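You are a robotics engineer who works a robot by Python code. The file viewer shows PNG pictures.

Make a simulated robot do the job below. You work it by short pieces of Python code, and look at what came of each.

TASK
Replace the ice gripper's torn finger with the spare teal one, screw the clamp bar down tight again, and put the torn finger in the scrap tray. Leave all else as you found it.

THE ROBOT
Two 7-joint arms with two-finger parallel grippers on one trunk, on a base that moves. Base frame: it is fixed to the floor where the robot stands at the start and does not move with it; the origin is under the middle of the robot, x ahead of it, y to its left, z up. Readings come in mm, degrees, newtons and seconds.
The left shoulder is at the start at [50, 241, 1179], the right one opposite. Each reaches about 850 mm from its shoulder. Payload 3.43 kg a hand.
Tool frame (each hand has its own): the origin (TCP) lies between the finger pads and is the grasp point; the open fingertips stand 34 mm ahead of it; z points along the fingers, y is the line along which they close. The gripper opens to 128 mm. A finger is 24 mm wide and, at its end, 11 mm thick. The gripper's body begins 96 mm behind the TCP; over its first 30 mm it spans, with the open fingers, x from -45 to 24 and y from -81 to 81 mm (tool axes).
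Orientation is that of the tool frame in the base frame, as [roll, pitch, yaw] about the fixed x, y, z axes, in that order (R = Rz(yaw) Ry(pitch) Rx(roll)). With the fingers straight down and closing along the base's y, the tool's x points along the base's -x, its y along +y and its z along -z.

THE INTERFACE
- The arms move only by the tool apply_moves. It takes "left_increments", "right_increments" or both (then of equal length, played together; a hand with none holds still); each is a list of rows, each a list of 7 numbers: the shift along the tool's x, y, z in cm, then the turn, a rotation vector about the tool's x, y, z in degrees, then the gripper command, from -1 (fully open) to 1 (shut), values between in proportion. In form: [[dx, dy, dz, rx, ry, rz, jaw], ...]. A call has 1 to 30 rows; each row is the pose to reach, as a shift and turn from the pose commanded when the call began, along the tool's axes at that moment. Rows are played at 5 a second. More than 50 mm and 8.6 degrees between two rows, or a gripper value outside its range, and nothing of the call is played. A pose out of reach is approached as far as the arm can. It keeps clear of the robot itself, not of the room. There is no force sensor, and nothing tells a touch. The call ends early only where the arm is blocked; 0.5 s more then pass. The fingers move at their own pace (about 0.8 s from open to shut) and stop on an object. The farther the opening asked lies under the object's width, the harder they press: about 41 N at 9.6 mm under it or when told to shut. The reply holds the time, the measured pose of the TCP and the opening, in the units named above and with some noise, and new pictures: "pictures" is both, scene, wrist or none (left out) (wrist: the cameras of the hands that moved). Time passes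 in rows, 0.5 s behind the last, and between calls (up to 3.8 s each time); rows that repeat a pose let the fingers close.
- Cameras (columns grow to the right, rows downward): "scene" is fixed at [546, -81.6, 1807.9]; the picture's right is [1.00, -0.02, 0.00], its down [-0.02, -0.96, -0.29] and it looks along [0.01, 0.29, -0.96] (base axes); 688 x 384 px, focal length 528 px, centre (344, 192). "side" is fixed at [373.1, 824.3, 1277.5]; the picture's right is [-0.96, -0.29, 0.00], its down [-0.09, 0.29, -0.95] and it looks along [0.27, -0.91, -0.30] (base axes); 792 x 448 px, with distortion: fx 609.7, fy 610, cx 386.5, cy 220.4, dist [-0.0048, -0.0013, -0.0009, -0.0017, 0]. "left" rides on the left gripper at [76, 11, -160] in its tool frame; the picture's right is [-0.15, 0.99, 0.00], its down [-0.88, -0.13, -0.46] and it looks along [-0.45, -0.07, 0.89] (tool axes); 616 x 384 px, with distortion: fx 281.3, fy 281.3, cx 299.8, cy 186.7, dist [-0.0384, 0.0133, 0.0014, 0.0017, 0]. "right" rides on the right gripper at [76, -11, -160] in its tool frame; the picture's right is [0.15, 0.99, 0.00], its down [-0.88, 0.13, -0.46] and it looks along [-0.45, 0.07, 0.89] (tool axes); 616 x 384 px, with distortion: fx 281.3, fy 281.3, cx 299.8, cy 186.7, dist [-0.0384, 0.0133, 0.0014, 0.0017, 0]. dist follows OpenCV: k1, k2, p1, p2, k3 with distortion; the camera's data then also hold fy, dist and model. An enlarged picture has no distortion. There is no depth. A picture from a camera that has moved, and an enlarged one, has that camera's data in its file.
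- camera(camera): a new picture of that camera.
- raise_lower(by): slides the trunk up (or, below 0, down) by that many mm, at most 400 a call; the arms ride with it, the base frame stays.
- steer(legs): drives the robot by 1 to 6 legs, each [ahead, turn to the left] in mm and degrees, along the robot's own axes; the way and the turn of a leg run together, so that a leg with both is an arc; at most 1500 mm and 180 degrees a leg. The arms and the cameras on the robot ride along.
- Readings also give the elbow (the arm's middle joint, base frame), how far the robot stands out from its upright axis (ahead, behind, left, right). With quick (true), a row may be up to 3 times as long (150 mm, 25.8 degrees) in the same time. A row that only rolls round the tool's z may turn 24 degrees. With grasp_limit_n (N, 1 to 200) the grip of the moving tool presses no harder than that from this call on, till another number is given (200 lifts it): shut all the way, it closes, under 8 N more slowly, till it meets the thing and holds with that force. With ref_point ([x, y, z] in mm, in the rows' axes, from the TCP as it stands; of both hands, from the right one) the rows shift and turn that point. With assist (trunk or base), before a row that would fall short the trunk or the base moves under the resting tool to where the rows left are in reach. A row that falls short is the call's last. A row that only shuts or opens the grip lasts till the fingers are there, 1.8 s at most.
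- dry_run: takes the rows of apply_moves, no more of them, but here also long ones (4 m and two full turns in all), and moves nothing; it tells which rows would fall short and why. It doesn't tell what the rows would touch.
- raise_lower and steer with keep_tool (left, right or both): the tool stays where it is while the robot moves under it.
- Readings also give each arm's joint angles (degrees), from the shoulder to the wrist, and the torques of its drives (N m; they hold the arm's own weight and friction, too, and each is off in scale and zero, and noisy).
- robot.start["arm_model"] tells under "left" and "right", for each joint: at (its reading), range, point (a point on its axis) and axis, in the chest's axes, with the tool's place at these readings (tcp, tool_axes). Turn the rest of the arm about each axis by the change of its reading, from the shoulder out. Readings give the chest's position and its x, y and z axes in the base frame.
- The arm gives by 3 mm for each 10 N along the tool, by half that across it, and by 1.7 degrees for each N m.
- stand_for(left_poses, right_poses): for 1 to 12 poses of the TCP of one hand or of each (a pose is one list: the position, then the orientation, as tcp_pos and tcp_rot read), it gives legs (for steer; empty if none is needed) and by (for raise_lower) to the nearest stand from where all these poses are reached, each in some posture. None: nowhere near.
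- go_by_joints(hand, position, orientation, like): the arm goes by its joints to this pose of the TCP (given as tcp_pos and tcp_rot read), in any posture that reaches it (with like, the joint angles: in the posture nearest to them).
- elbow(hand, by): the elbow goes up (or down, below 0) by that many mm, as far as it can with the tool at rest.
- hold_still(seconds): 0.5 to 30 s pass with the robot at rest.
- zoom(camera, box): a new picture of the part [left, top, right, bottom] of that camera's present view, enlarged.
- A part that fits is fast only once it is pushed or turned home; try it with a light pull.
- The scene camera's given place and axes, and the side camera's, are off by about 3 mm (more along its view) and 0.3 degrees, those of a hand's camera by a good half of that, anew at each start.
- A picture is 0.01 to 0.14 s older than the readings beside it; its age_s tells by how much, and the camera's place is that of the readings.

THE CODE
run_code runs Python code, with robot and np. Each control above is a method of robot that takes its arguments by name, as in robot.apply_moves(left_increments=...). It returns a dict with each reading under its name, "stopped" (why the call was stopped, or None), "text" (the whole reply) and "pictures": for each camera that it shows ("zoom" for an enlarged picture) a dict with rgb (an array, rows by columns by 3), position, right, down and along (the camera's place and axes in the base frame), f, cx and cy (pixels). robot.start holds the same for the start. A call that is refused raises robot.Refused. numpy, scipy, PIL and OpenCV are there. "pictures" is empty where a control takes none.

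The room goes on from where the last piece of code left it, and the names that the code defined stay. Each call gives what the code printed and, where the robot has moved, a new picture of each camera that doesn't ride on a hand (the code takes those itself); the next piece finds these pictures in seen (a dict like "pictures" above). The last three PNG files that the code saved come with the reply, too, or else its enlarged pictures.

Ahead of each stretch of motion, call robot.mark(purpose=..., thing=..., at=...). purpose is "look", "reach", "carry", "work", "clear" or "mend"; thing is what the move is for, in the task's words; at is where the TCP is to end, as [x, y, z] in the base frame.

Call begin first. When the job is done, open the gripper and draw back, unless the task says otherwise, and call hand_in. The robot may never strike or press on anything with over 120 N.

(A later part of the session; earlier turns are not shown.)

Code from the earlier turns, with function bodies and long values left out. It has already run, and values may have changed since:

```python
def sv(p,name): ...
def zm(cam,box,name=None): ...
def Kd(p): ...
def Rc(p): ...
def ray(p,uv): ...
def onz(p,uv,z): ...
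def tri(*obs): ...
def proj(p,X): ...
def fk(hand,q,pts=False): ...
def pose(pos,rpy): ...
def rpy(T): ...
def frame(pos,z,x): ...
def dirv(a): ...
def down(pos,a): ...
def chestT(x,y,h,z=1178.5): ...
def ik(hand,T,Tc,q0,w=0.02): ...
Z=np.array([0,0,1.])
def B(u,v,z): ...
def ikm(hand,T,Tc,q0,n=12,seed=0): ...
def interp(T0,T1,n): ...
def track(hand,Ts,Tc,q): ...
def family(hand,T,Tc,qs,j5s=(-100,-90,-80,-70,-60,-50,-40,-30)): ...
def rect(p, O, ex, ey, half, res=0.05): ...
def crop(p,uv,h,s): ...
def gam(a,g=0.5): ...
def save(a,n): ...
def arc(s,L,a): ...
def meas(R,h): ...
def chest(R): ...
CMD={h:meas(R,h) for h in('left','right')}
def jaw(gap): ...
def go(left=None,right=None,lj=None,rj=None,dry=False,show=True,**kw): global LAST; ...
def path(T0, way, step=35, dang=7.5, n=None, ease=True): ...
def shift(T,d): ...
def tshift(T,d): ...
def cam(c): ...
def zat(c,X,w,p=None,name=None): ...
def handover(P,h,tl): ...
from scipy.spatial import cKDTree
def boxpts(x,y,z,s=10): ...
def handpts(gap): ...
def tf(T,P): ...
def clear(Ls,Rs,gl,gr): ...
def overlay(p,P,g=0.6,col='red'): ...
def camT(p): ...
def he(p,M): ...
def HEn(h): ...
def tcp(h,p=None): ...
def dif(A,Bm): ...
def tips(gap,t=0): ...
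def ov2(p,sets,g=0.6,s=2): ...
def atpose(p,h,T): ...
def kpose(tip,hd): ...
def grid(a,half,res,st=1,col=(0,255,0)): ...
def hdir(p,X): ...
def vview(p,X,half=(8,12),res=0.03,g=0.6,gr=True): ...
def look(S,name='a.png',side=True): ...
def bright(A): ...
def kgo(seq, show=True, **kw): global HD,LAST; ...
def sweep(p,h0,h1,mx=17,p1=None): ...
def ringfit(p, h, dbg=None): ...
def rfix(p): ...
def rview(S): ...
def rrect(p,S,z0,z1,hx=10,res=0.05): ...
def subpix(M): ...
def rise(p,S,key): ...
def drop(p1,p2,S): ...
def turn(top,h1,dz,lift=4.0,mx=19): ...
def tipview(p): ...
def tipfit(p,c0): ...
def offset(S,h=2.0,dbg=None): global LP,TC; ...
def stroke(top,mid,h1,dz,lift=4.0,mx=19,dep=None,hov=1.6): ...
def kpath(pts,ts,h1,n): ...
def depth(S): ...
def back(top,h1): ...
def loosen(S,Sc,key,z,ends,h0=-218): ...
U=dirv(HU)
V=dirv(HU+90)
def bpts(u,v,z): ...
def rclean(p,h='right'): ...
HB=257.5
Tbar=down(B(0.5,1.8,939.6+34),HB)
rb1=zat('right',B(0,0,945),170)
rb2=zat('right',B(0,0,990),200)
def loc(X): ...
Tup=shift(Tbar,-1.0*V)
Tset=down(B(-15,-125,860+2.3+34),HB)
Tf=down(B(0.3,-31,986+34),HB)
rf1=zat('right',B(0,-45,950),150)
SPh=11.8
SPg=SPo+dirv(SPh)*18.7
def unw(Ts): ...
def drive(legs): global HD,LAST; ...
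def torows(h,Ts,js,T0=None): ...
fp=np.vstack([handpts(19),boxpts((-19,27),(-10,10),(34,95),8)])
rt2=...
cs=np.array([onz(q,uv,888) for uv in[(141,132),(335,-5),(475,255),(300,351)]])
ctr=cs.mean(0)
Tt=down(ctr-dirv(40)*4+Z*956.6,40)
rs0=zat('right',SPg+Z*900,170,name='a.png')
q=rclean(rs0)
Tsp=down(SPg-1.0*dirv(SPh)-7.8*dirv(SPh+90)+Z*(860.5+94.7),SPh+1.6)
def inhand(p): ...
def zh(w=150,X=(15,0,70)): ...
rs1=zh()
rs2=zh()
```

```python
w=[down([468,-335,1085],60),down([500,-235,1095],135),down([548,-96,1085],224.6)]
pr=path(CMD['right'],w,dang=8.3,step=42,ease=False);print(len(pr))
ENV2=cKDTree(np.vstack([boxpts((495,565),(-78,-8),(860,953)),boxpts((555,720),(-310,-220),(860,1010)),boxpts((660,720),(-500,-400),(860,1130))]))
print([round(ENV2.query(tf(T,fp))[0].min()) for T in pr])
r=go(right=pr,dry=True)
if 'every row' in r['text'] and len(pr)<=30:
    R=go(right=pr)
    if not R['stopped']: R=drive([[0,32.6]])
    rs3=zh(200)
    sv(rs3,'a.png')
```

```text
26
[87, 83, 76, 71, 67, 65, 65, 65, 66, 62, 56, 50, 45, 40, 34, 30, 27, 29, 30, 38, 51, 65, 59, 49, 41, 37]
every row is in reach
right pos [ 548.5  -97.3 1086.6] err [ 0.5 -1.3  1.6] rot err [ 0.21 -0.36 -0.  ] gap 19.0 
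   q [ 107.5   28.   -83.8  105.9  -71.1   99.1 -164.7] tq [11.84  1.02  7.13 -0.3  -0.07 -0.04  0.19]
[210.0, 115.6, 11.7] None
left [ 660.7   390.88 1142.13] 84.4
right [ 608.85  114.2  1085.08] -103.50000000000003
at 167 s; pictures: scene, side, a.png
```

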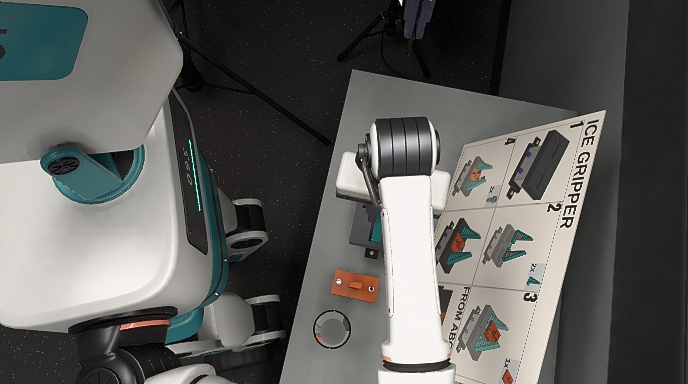

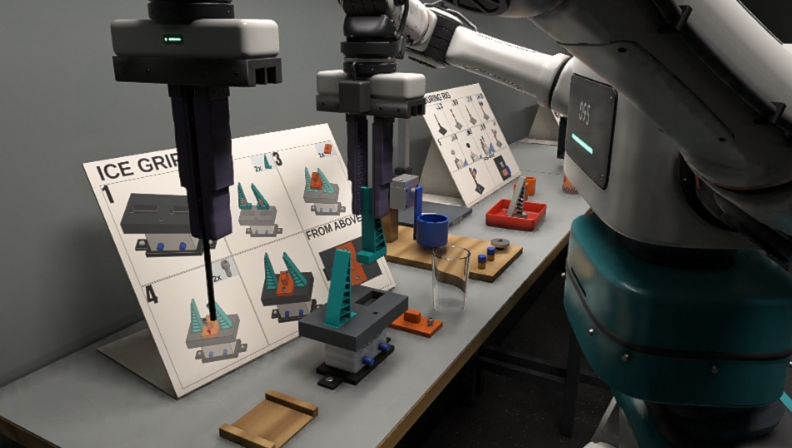

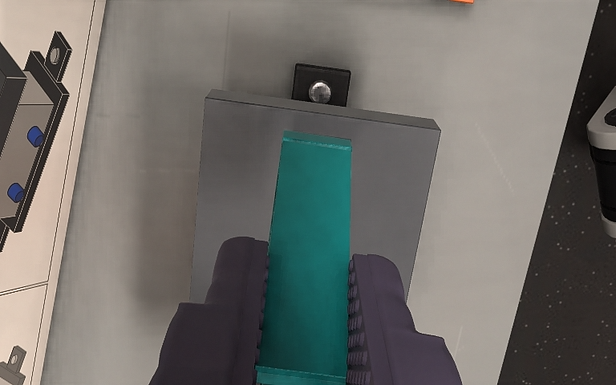

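```python
Tf2=shift(Tf,1.1*V)
R=go(right=path(CMD['right'],[shift(Tf2,[0,0,30]),shift(Tf2,[0,0,13.5])],step=15)+[shift(Tf2,[0,0,13.5])])
rs4=zh(150,(25,0,90));sf4=zat('side',B(0,-30,945),132,name='b.png')
def toolrect(p,z,O=(25,0),half=(15,46),res=0.08,st=5):
    a=gam(rect(inhand(p),[O[0],O[1],z],[0,1,0],[1,0,0],half[::-1],res),.7);return grid(a,half[::-1],res,st)
save(np.vstack([toolrect(rf1,82.7),toolrect(rs4,96.2)]),'a.png')
```

```text
right pos [ 606.8  126.1 1031.7] err [-0.62 -0.29 -1.8 ] rot err [-0.04 -0.2  -0.1 ] gap 19.0 
   q [ 102.3   26.6  -87.   108.3  -77.2   94.5 -163.3] tq [12.53  1.15  7.11  0.01 -0.05  0.02  0.16]
at 168 s; pictures: scene, side, b.png, a.png
```

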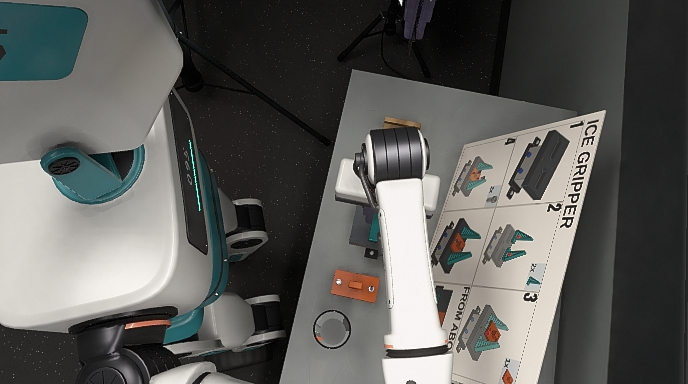

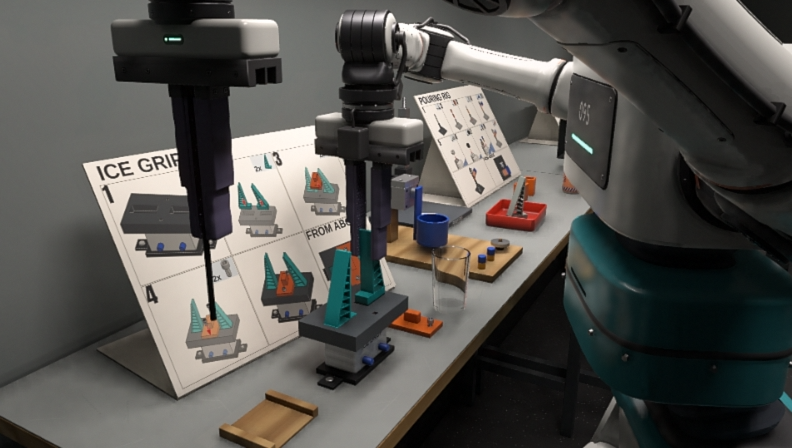

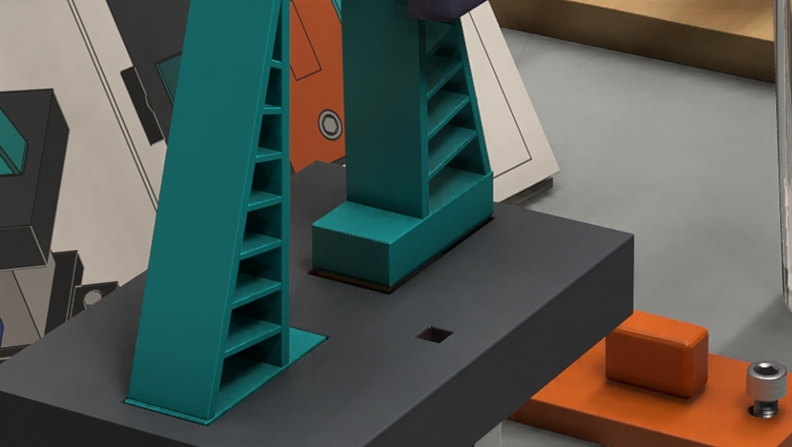

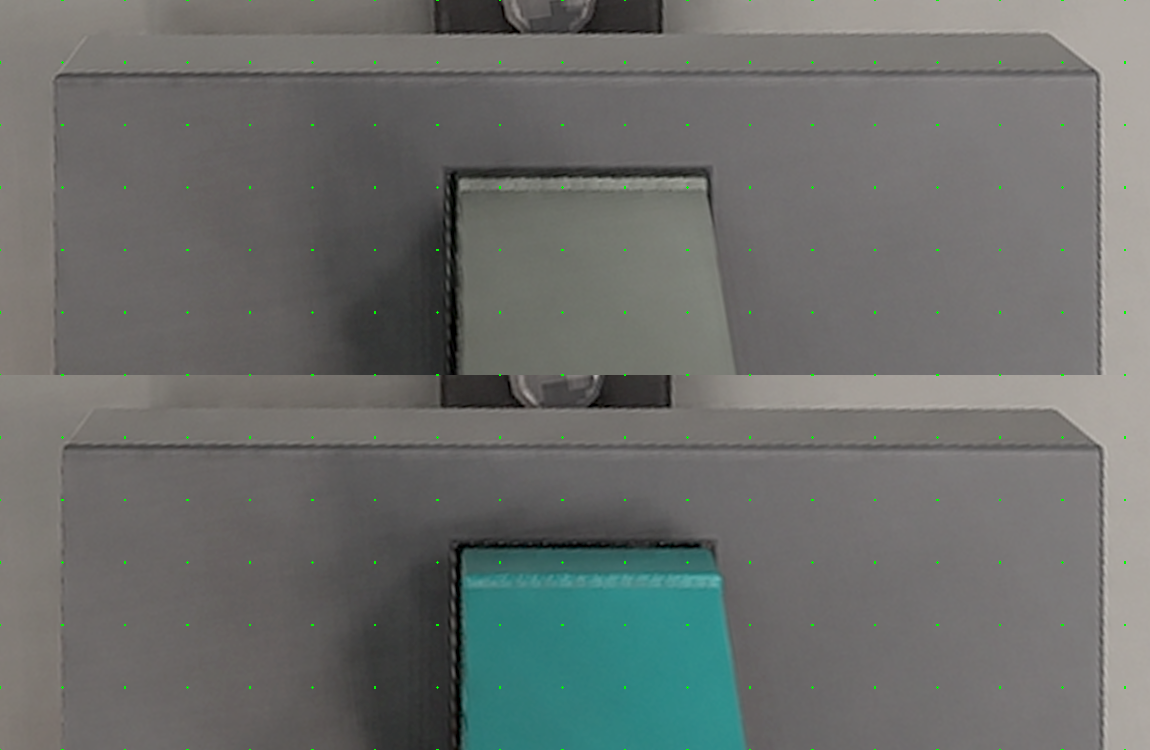

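```python
Tf3=shift(Tf2,0.7*V)
robot.mark(purpose='carry',thing='spare teal finger into its pocket',at=Tf3[:3,3].tolist())
R=go(right=[shift(Tf3,[0,0,z]) for z in(13,11,9,7)])
rs5=zh(150,(25,0,90));sf5=zat('side',B(0,-30,945),132,name='b.png')
save(toolrect(rs5,90.4),'a.png')
```

```text
right pos [ 608.3  126.2 1025.5] err [ 0.73 -0.87 -1.5 ] rot err [-0.04 -0.2   0.  ] gap 19.0 
   q [ 101.7   26.5  -87.5  108.5  -78.    94.  -163.1] tq [12.18  1.18  6.98 -0.01 -0.09  0.03  0.16]
at 169 s; pictures: scene, side, b.png, a.png
```

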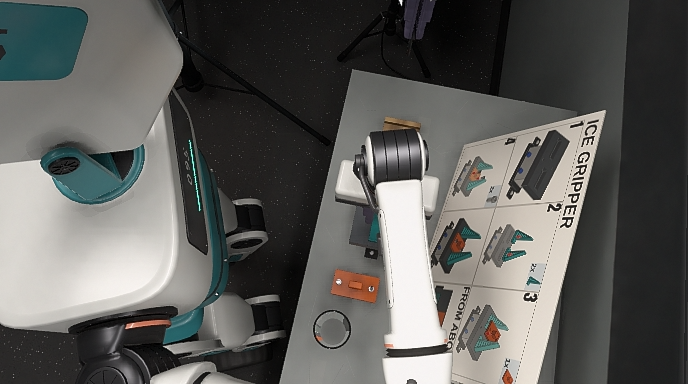

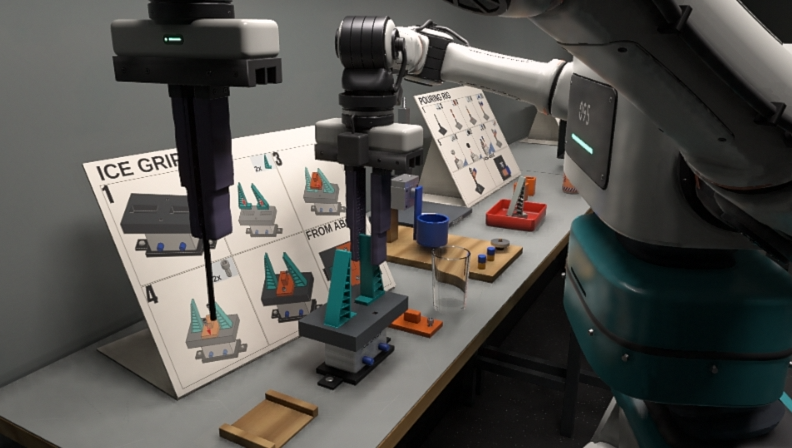

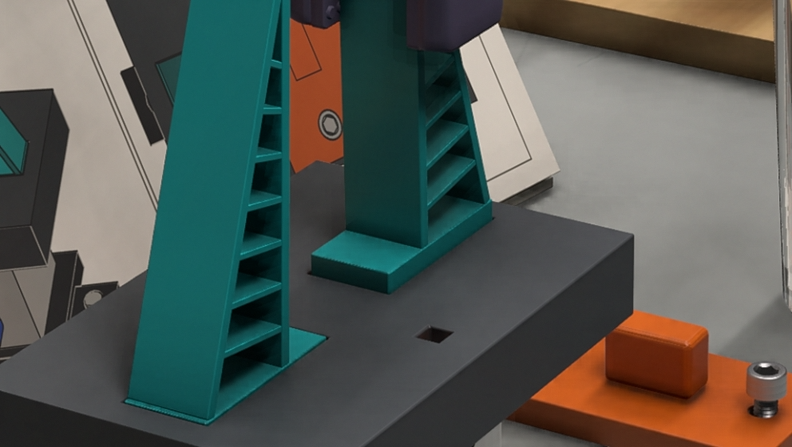

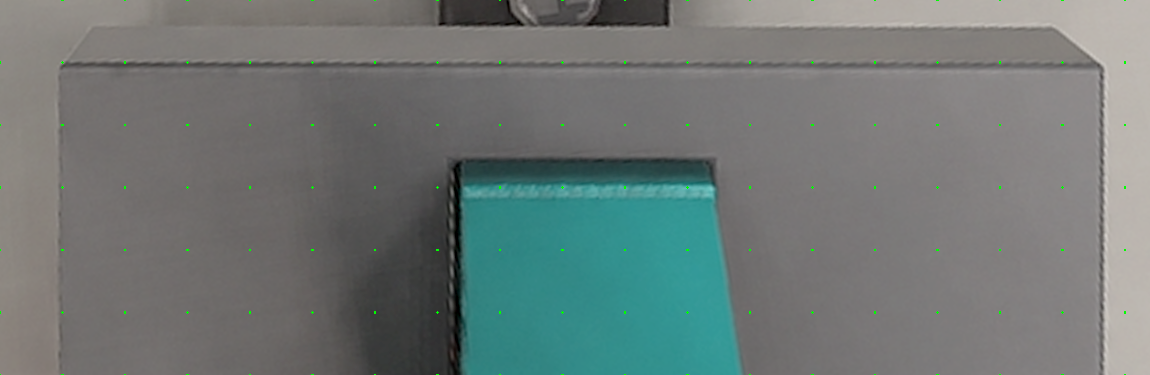

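```python
R=go(right=[shift(Tf3,[0,0,z]) for z in(4.5,2.5,1.6)])
sf6=zat('side',B(0,-30,945),132,name='a.png')
robot.mark(purpose='clear',thing='spare teal finger',at=B(0,-75,1025).tolist())
T=CMD['right']
R=go(right=[T,shift(T,-10*V+2*Z),shift(T,-32*V+4*Z)],rj=jaw(44),show=False)
robot.mark(purpose='reach',thing='clamp bar',at=Tset[:3,3].tolist())
pr=path(CMD['right'],[down(B(-9,-108,1005),HB),down(B(-15,-125,950),HB),shift(Tset,[0,0,22])],step=24)
R=go(right=pr,rj=np.interp(np.arange(len(pr)),[-1,2],[jaw(44),jaw(94)]).tolist())
rb4=zat('right',B(-15,-125,868),170)
save(grid(rect(rclean(rb4),B(-15,-125,868),U,V,(55,35),0.08),(55,35),0.08,5),'b.png')
sf7=zat('side',B(0,-15,970),190,name='c.png')
```

```text
right pos [ 609.3  126.  1022.3] err [ 1.73 -1.07  0.7 ] rot err [-0.14 -0.17 -0.2 ] gap 19.0 
   q [ 101.2   26.3  -87.8  108.3  -78.5   93.8 -163.2] tq [12.66  1.09  7.38  0.28 -0.21 -0.35  0.17]
right pos [571.3  35.7 918.6] err [ 0.03 -1.4   0.3 ] rot err [ 0.11 -0.43 -0.  ] gap 94.3 
   q [  91.6   44.5  -96.8  128.9  -93.1   84.7 -161.4] tq [10.04  0.95  6.01  1.45 -0.18 -0.02  0.11]
at 174 s; pictures: scene, side, a.png, b.png, c.png
```

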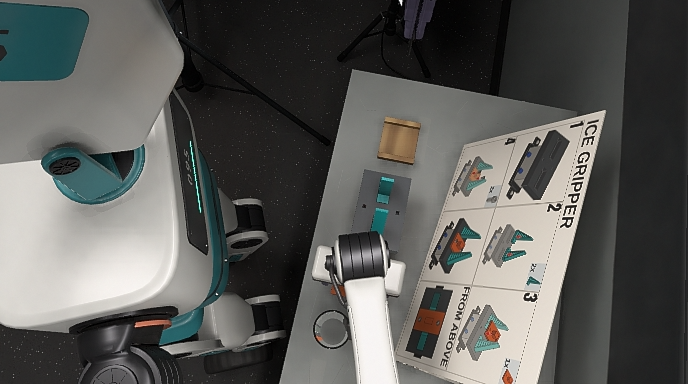

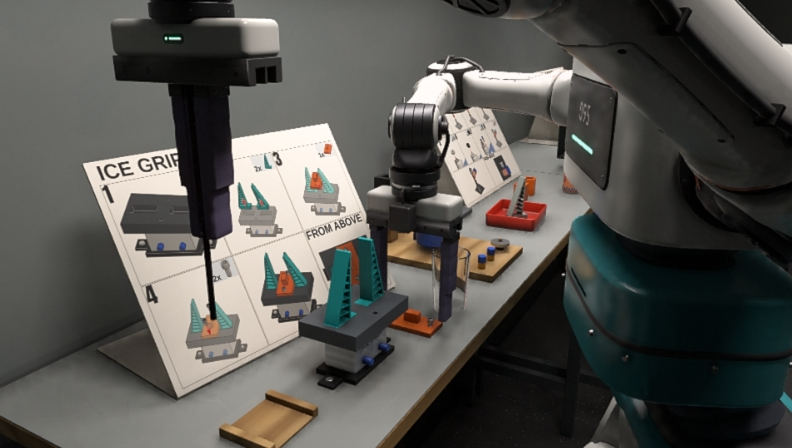

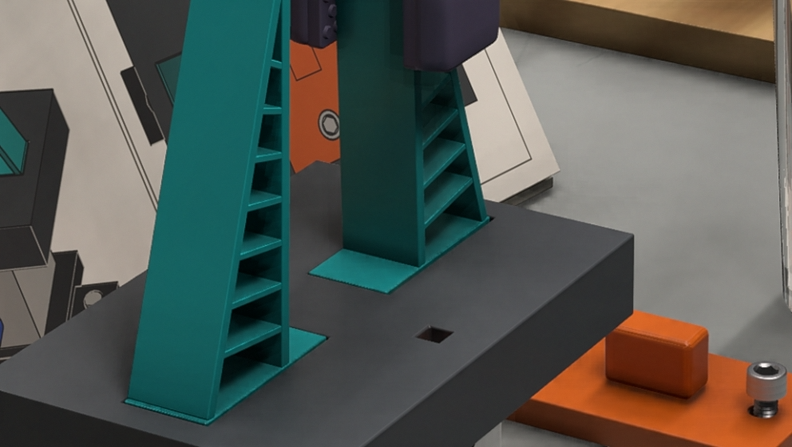

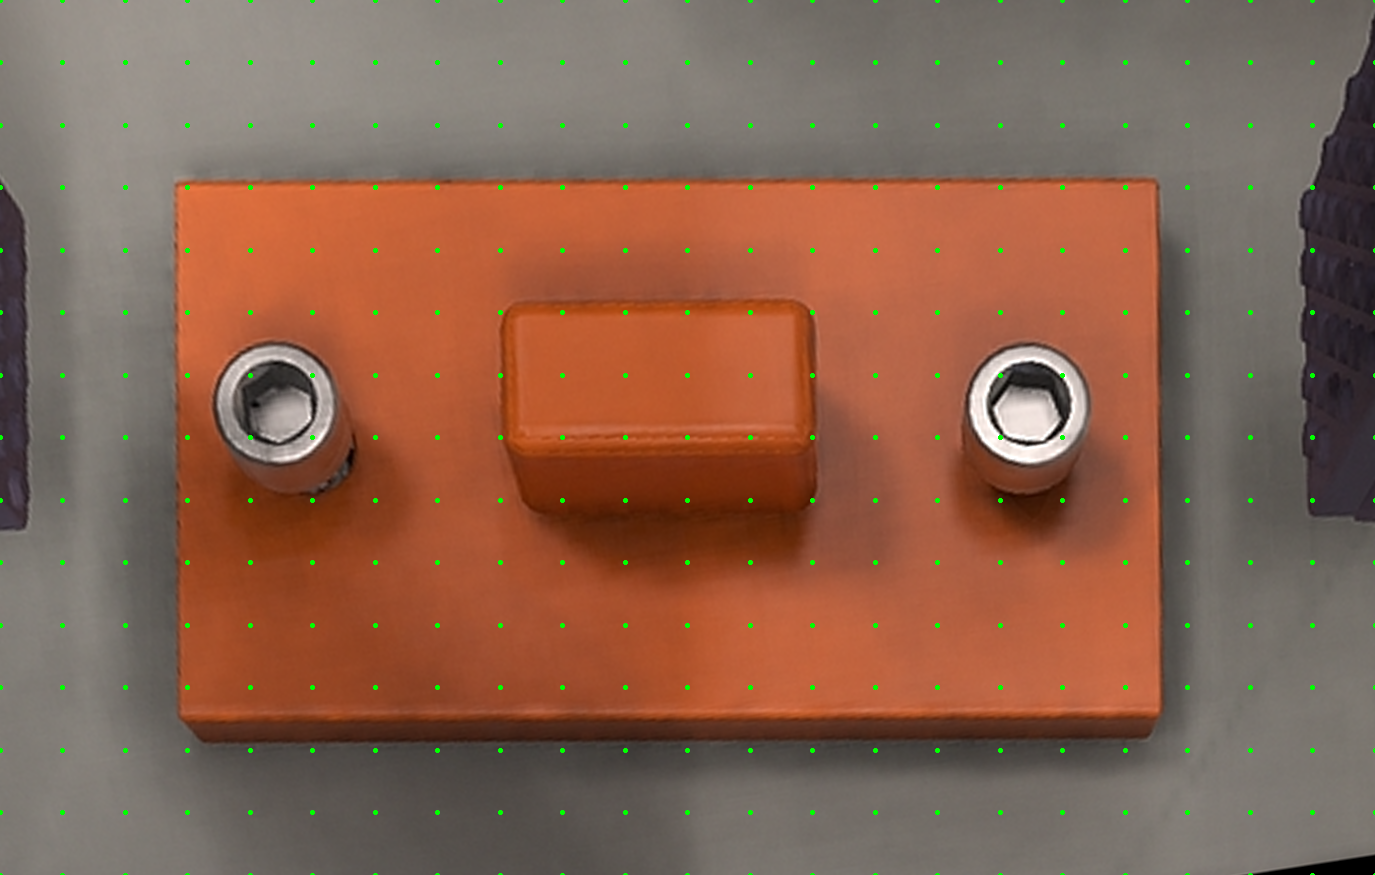

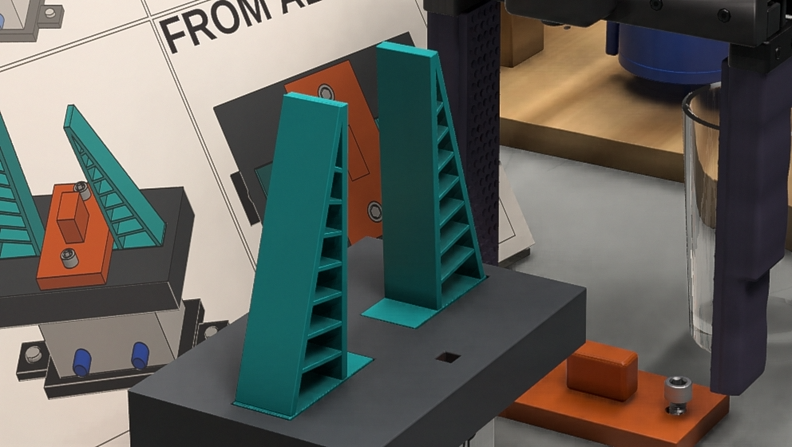

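```python
Tg=shift(Tset,-0.5*U-0.5*V-0.3*Z)
R=go(right=[shift(Tg,[0,0,10]),shift(Tg,[0,0,2]),Tg,Tg,Tg],rj=[jaw(91),jaw(88),jaw(86),jaw(86),jaw(60)],grasp_limit_n=25)
robot.mark(purpose='carry',thing='clamp bar',at=Tbar[:3,3].tolist())
pr=[shift(Tg,[0,0,5])]+path(shift(Tg,[0,0,5]),[shift(Tg,[0,0,110]),down(B(-12,-97,1076),HB),shift(Tup,[0,0,116]-28*V),shift(Tup,[0,0,108]),shift(Tup,[0,0,95])],step=26,ease=False)
pr.append(pr[-1])
print(np.array([loc(T[:3,3]) for T in pr]).round(0).T)
R=go(right=pr)
rb5=zh(220,(0,0,40));sv(rb5,'a.png');sb5=zat('side',B(0,0,1020),170,name='b.png')
```

```text
right pos [572.4  37.  897. ] err [1.73 0.27 1.  ] rot err [ 0.03 -0.31 -0.  ] gap 79.8 
   q [  88.9   44.3  -98.7  128.3  -96.8   82.9 -161.4] tq [10.28  0.33  6.4   1.58 -0.05  0.08  0.13]
[[ -16.  -16.  -16.  -16.  -16.  -15.  -14.  -13.  -10.   -5.   -0.    1.    0.    0.]
 [-126. -126. -126. -126. -126. -123. -114. -102.  -86.  -61.  -34.   -6.    1.    1.]
 [ 901.  926.  951.  976. 1000. 1025. 1052. 1072. 1081. 1086. 1089. 1086. 1069. 1069.]]
right pos [ 613.8  157.7 1068.5] err [-0.67  1.43 -0.1 ] rot err [ 0.01 -0.41 -0.  ] gap 79.8 
   q [ 106.5   20.2  -86.2   99.7  -73.4   96.5 -164.9] tq [13.53  1.7   7.58 -0.3  -0.07  0.03  0.18]
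at 179 s; pictures: scene, side, a.png, b.png
```

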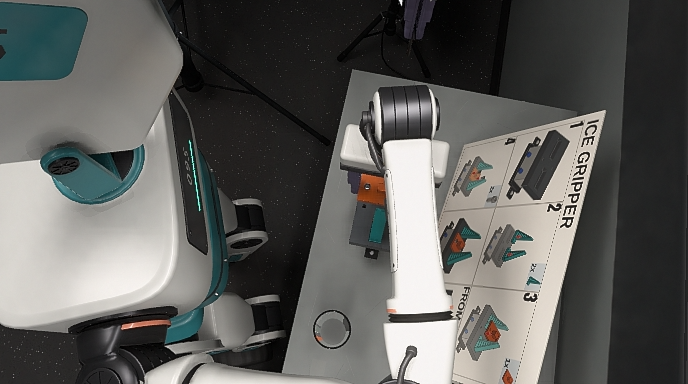

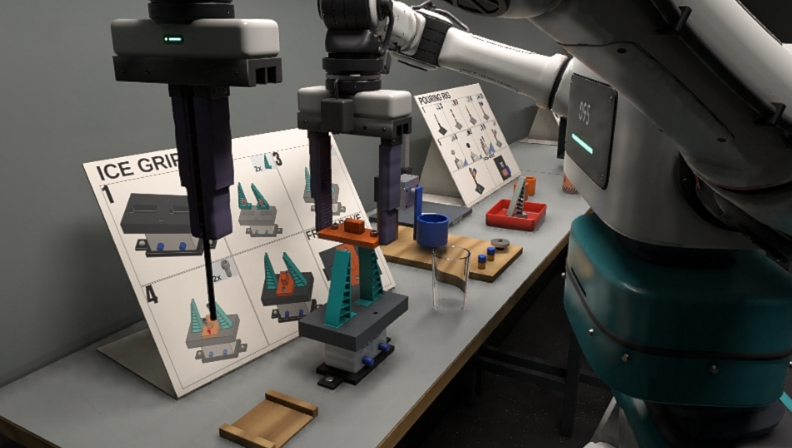

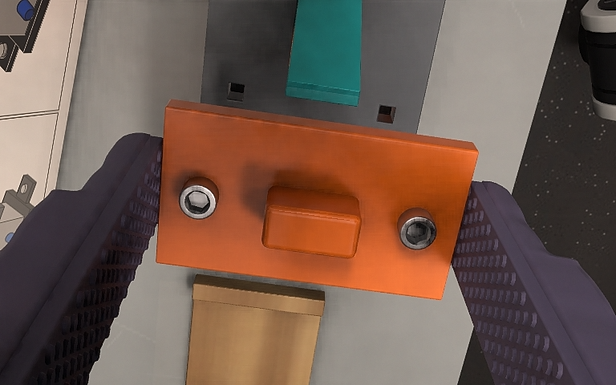

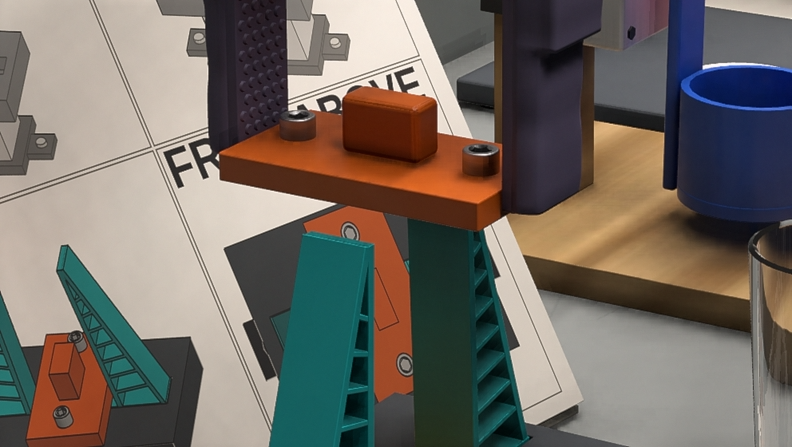

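```python
q=inhand(rb5)
zt0=1068.6
for n,uv,z in [('new in',(286,94),zt0-1024.5),('new in',(358,104),zt0-1024.5),('hole B',(236,91),zt0-937.3),('hole A',(386,113),zt0-937.3),('bar -v',(165,106),28.4),('bar -v',(478,149),28.4),('bar +v',(156,262),28.4),('bar +v',(442,299),28.4),('scr B',(199,200),22.4),('scr A',(417,231),22.4)]:
    print(n,onz(q,uv,z))
q=inhand(rb2)
for n,uv,z in [('torn in',(277,136),-5.9),('torn in',(377,149),-5.9),('teal in',(248,344),-5.9),('teal in',(336,354),-5.9),('bar -v',(148,79),28.4),('bar -v',(494,129),28.4),('bar +v',(137,252),28.4),('bar +v',(454,294),28.4)]:
    print(' old',n,onz(q,uv,z))
save(np.vstack([toolrect(rb5,zt0-937.3,(0,0),(10,46),0.06),toolrect(rb5,22.4,(0,0),(10,46),0.06),toolrect(rb5,zt0-1024.5,(20,0),(10,46),0.06)]),'a.png')
```

```text
new in [25.21 -9.76 44.1 ]
new in [25.39  9.41 44.1 ]
hole B [  1.87 -27.88 131.3 ]
hole A [  1.93  29.24 131.3 ]
bar -v [ 21.85 -38.68  28.4 ]
bar -v [22.51 39.57 28.4 ]
bar +v [-20.94 -38.38  28.4 ]
bar +v [-20.7   40.23  28.4 ]
scr B [  1.03 -27.87  22.4 ]
scr A [ 0.78 27.86 22.4 ]
 old torn in [25.06 -9.02 -5.9 ]
 old torn in [25.31  9.91 -5.9 ]
 old teal in [-21.06  -9.06  -5.9 ]
 old teal in [-20.79   9.7   -5.9 ]
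 old bar -v [ 22.52 -38.54  28.4 ]
 old bar -v [22.63 40.   28.4 ]
 old bar +v [-20.47 -38.47  28.4 ]
 old bar +v [-20.49  40.6   28.4 ]
at 179 s; pictures: a.png
```

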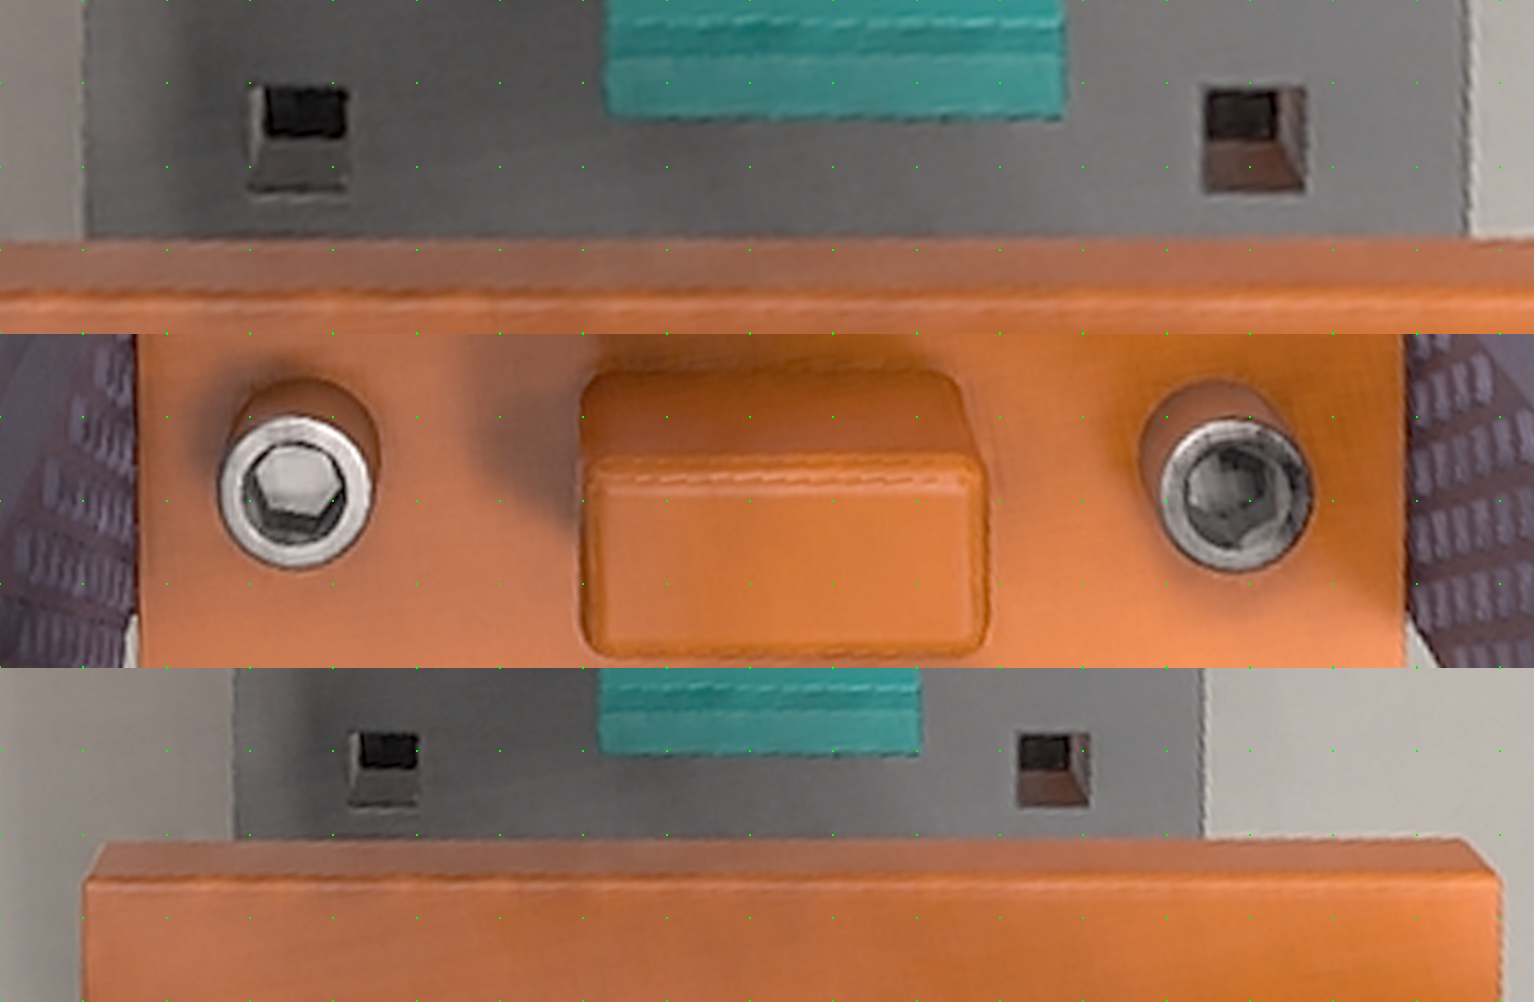

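```python
Tb2=tshift(Tup,[1.5,0.3,0])
R=go(right=[shift(Tb2,[0,0,z]) for z in(93,88,81,72,60,46,32,20,11,7,7)])
rb6=zh(300,(5,0,35));rb6b=zh(170,(0,0,28));sb6=zat('side',B(-15,0,945),132,name='b.png')
save(np.vstack([toolrect(rb6,36.3+7,(25,0),(48,50),0.1)]),'a.png')
save(np.vstack([toolrect(rb6b,22.4,(0,0),(10,46),0.06),toolrect(rb6b,43.3,(-20,0),(12,46),0.06),toolrect(rb1,36.3,(-20,0),(12,46),0.06)]),'c.png')
```

```text
right pos [613.8 153.9 979.2] err [-0.05 -0.97 -1.4 ] rot err [ 0.11 -0.43 -0.  ] gap 79.8 
   q [  97.8   21.6  -92.   104.5  -83.1   88.9 -163.1] tq [13.14  1.22  7.39  0.54 -0.09  0.04  0.14]
at 181 s; pictures: scene, side, b.png, a.png, c.png
```

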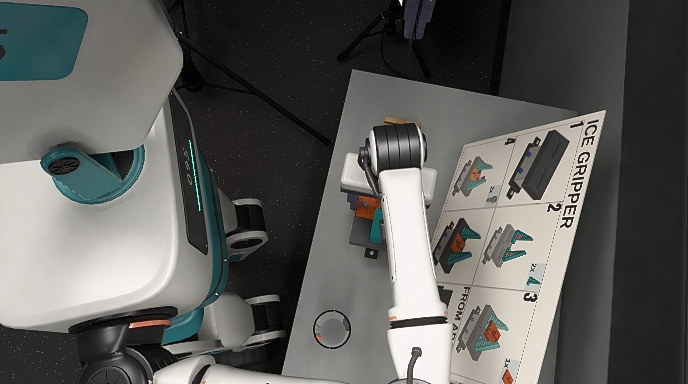

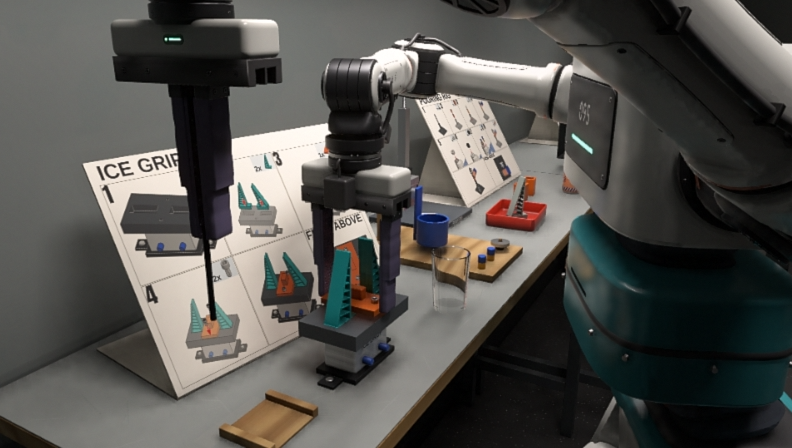

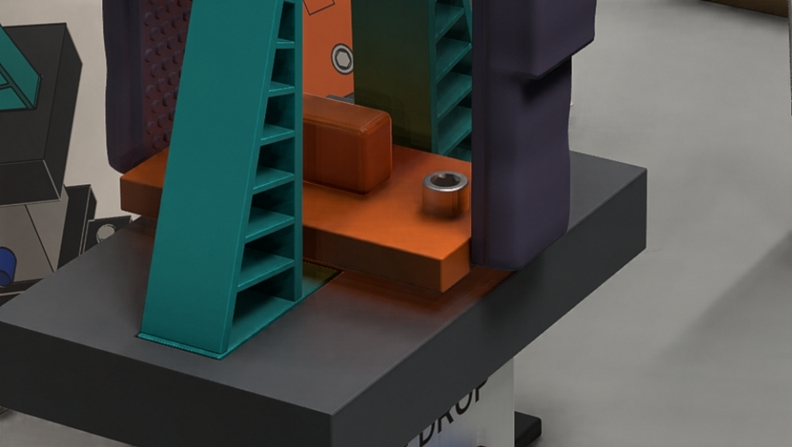

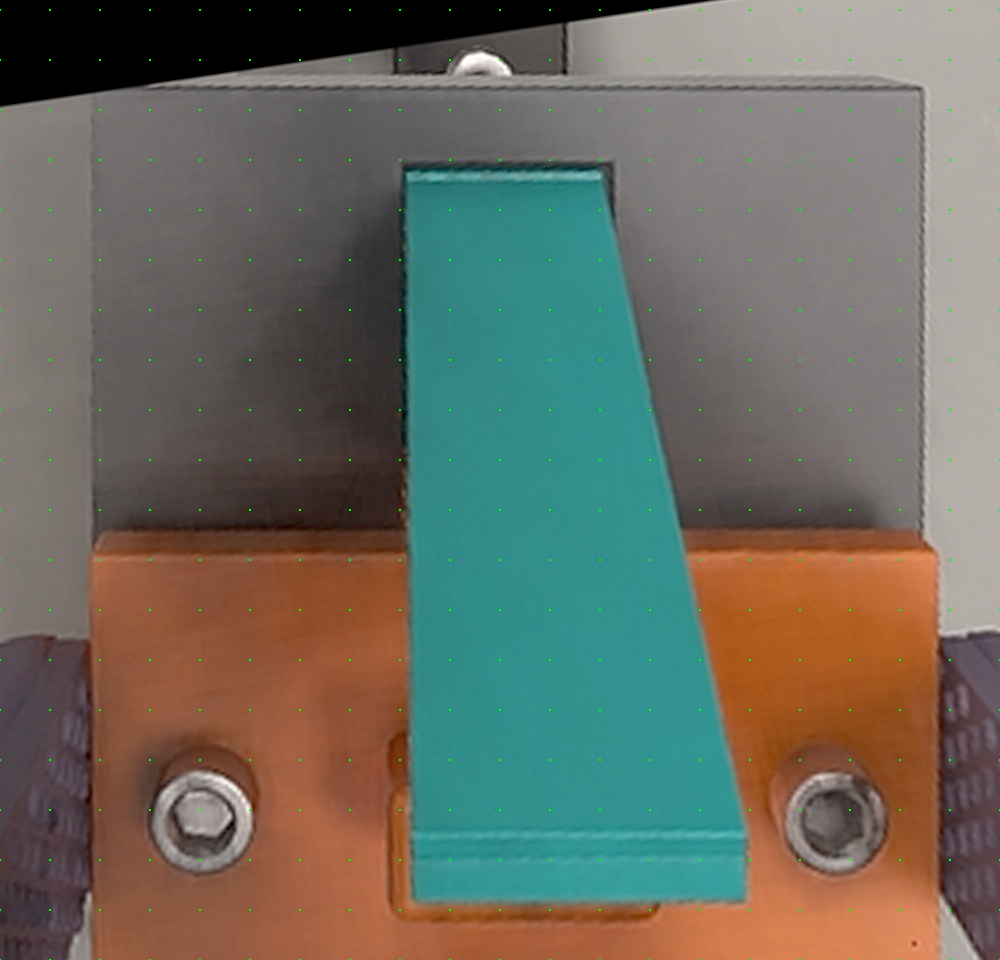

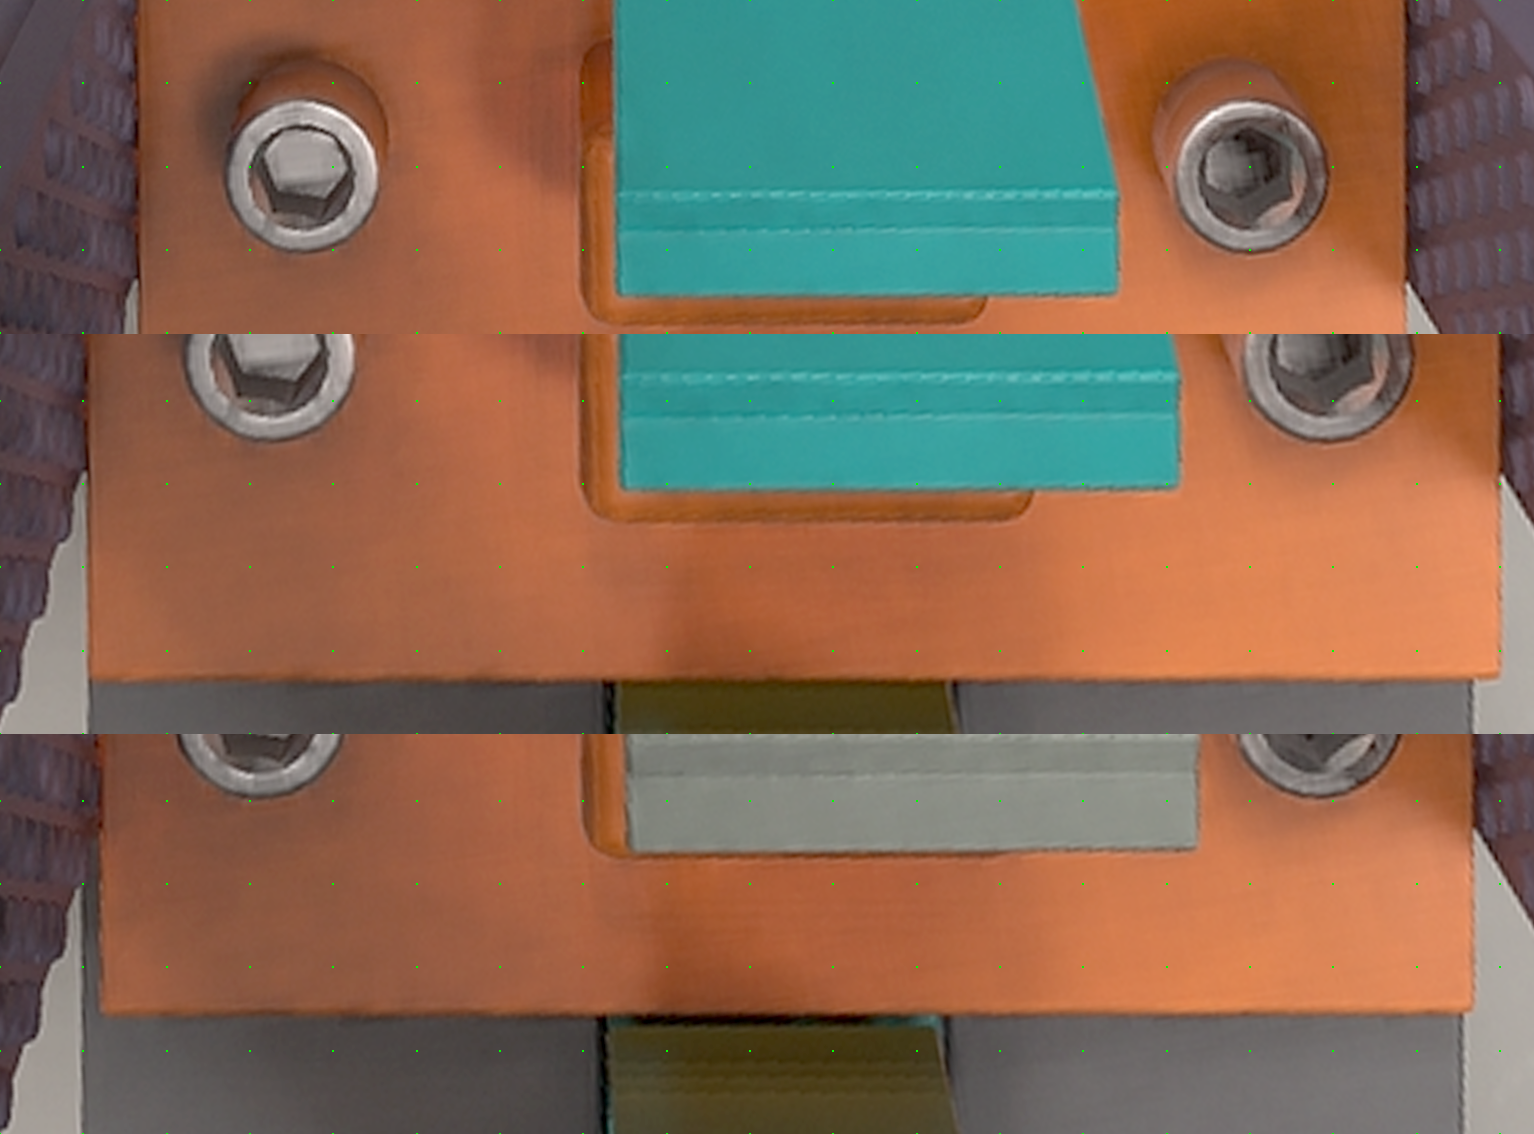

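```python
Tb3=tshift(Tb2,[-1.15,0.15,0])
R=go(right=[shift(Tb3,[0,0,z]) for z in(6.5,4.5,2.5,0.8,0)])
rb7=zh(300,(5,0,35));rb7b=zh(170,(0,0,28));sb7=zat('side',B(-15,0,945),132,name='b.png')
save(np.vstack([toolrect(rb7,36.3,(25,0),(48,50),0.1)]),'a.png')
save(np.vstack([toolrect(rb7b,18.4,(0,0),(10,46),0.06),toolrect(rb7b,36.3,(-20,0),(12,46),0.06),toolrect(rb1,36.3,(-20,0),(12,46),0.06)]),'c.png')
```

```text
right pos [614.6 156.  974.1] err [ 0.65 -0.02  0.5 ] rot err [ 0.11 -0.43 -0.1 ] gap 79.8 
   q [  97.3   21.4  -92.3  104.4  -83.7   88.5 -163. ] tq [11.83  0.31  6.75  1.05 -0.12 -0.07  0.21]
at 182 s; pictures: scene, side, b.png, a.png, c.png
```

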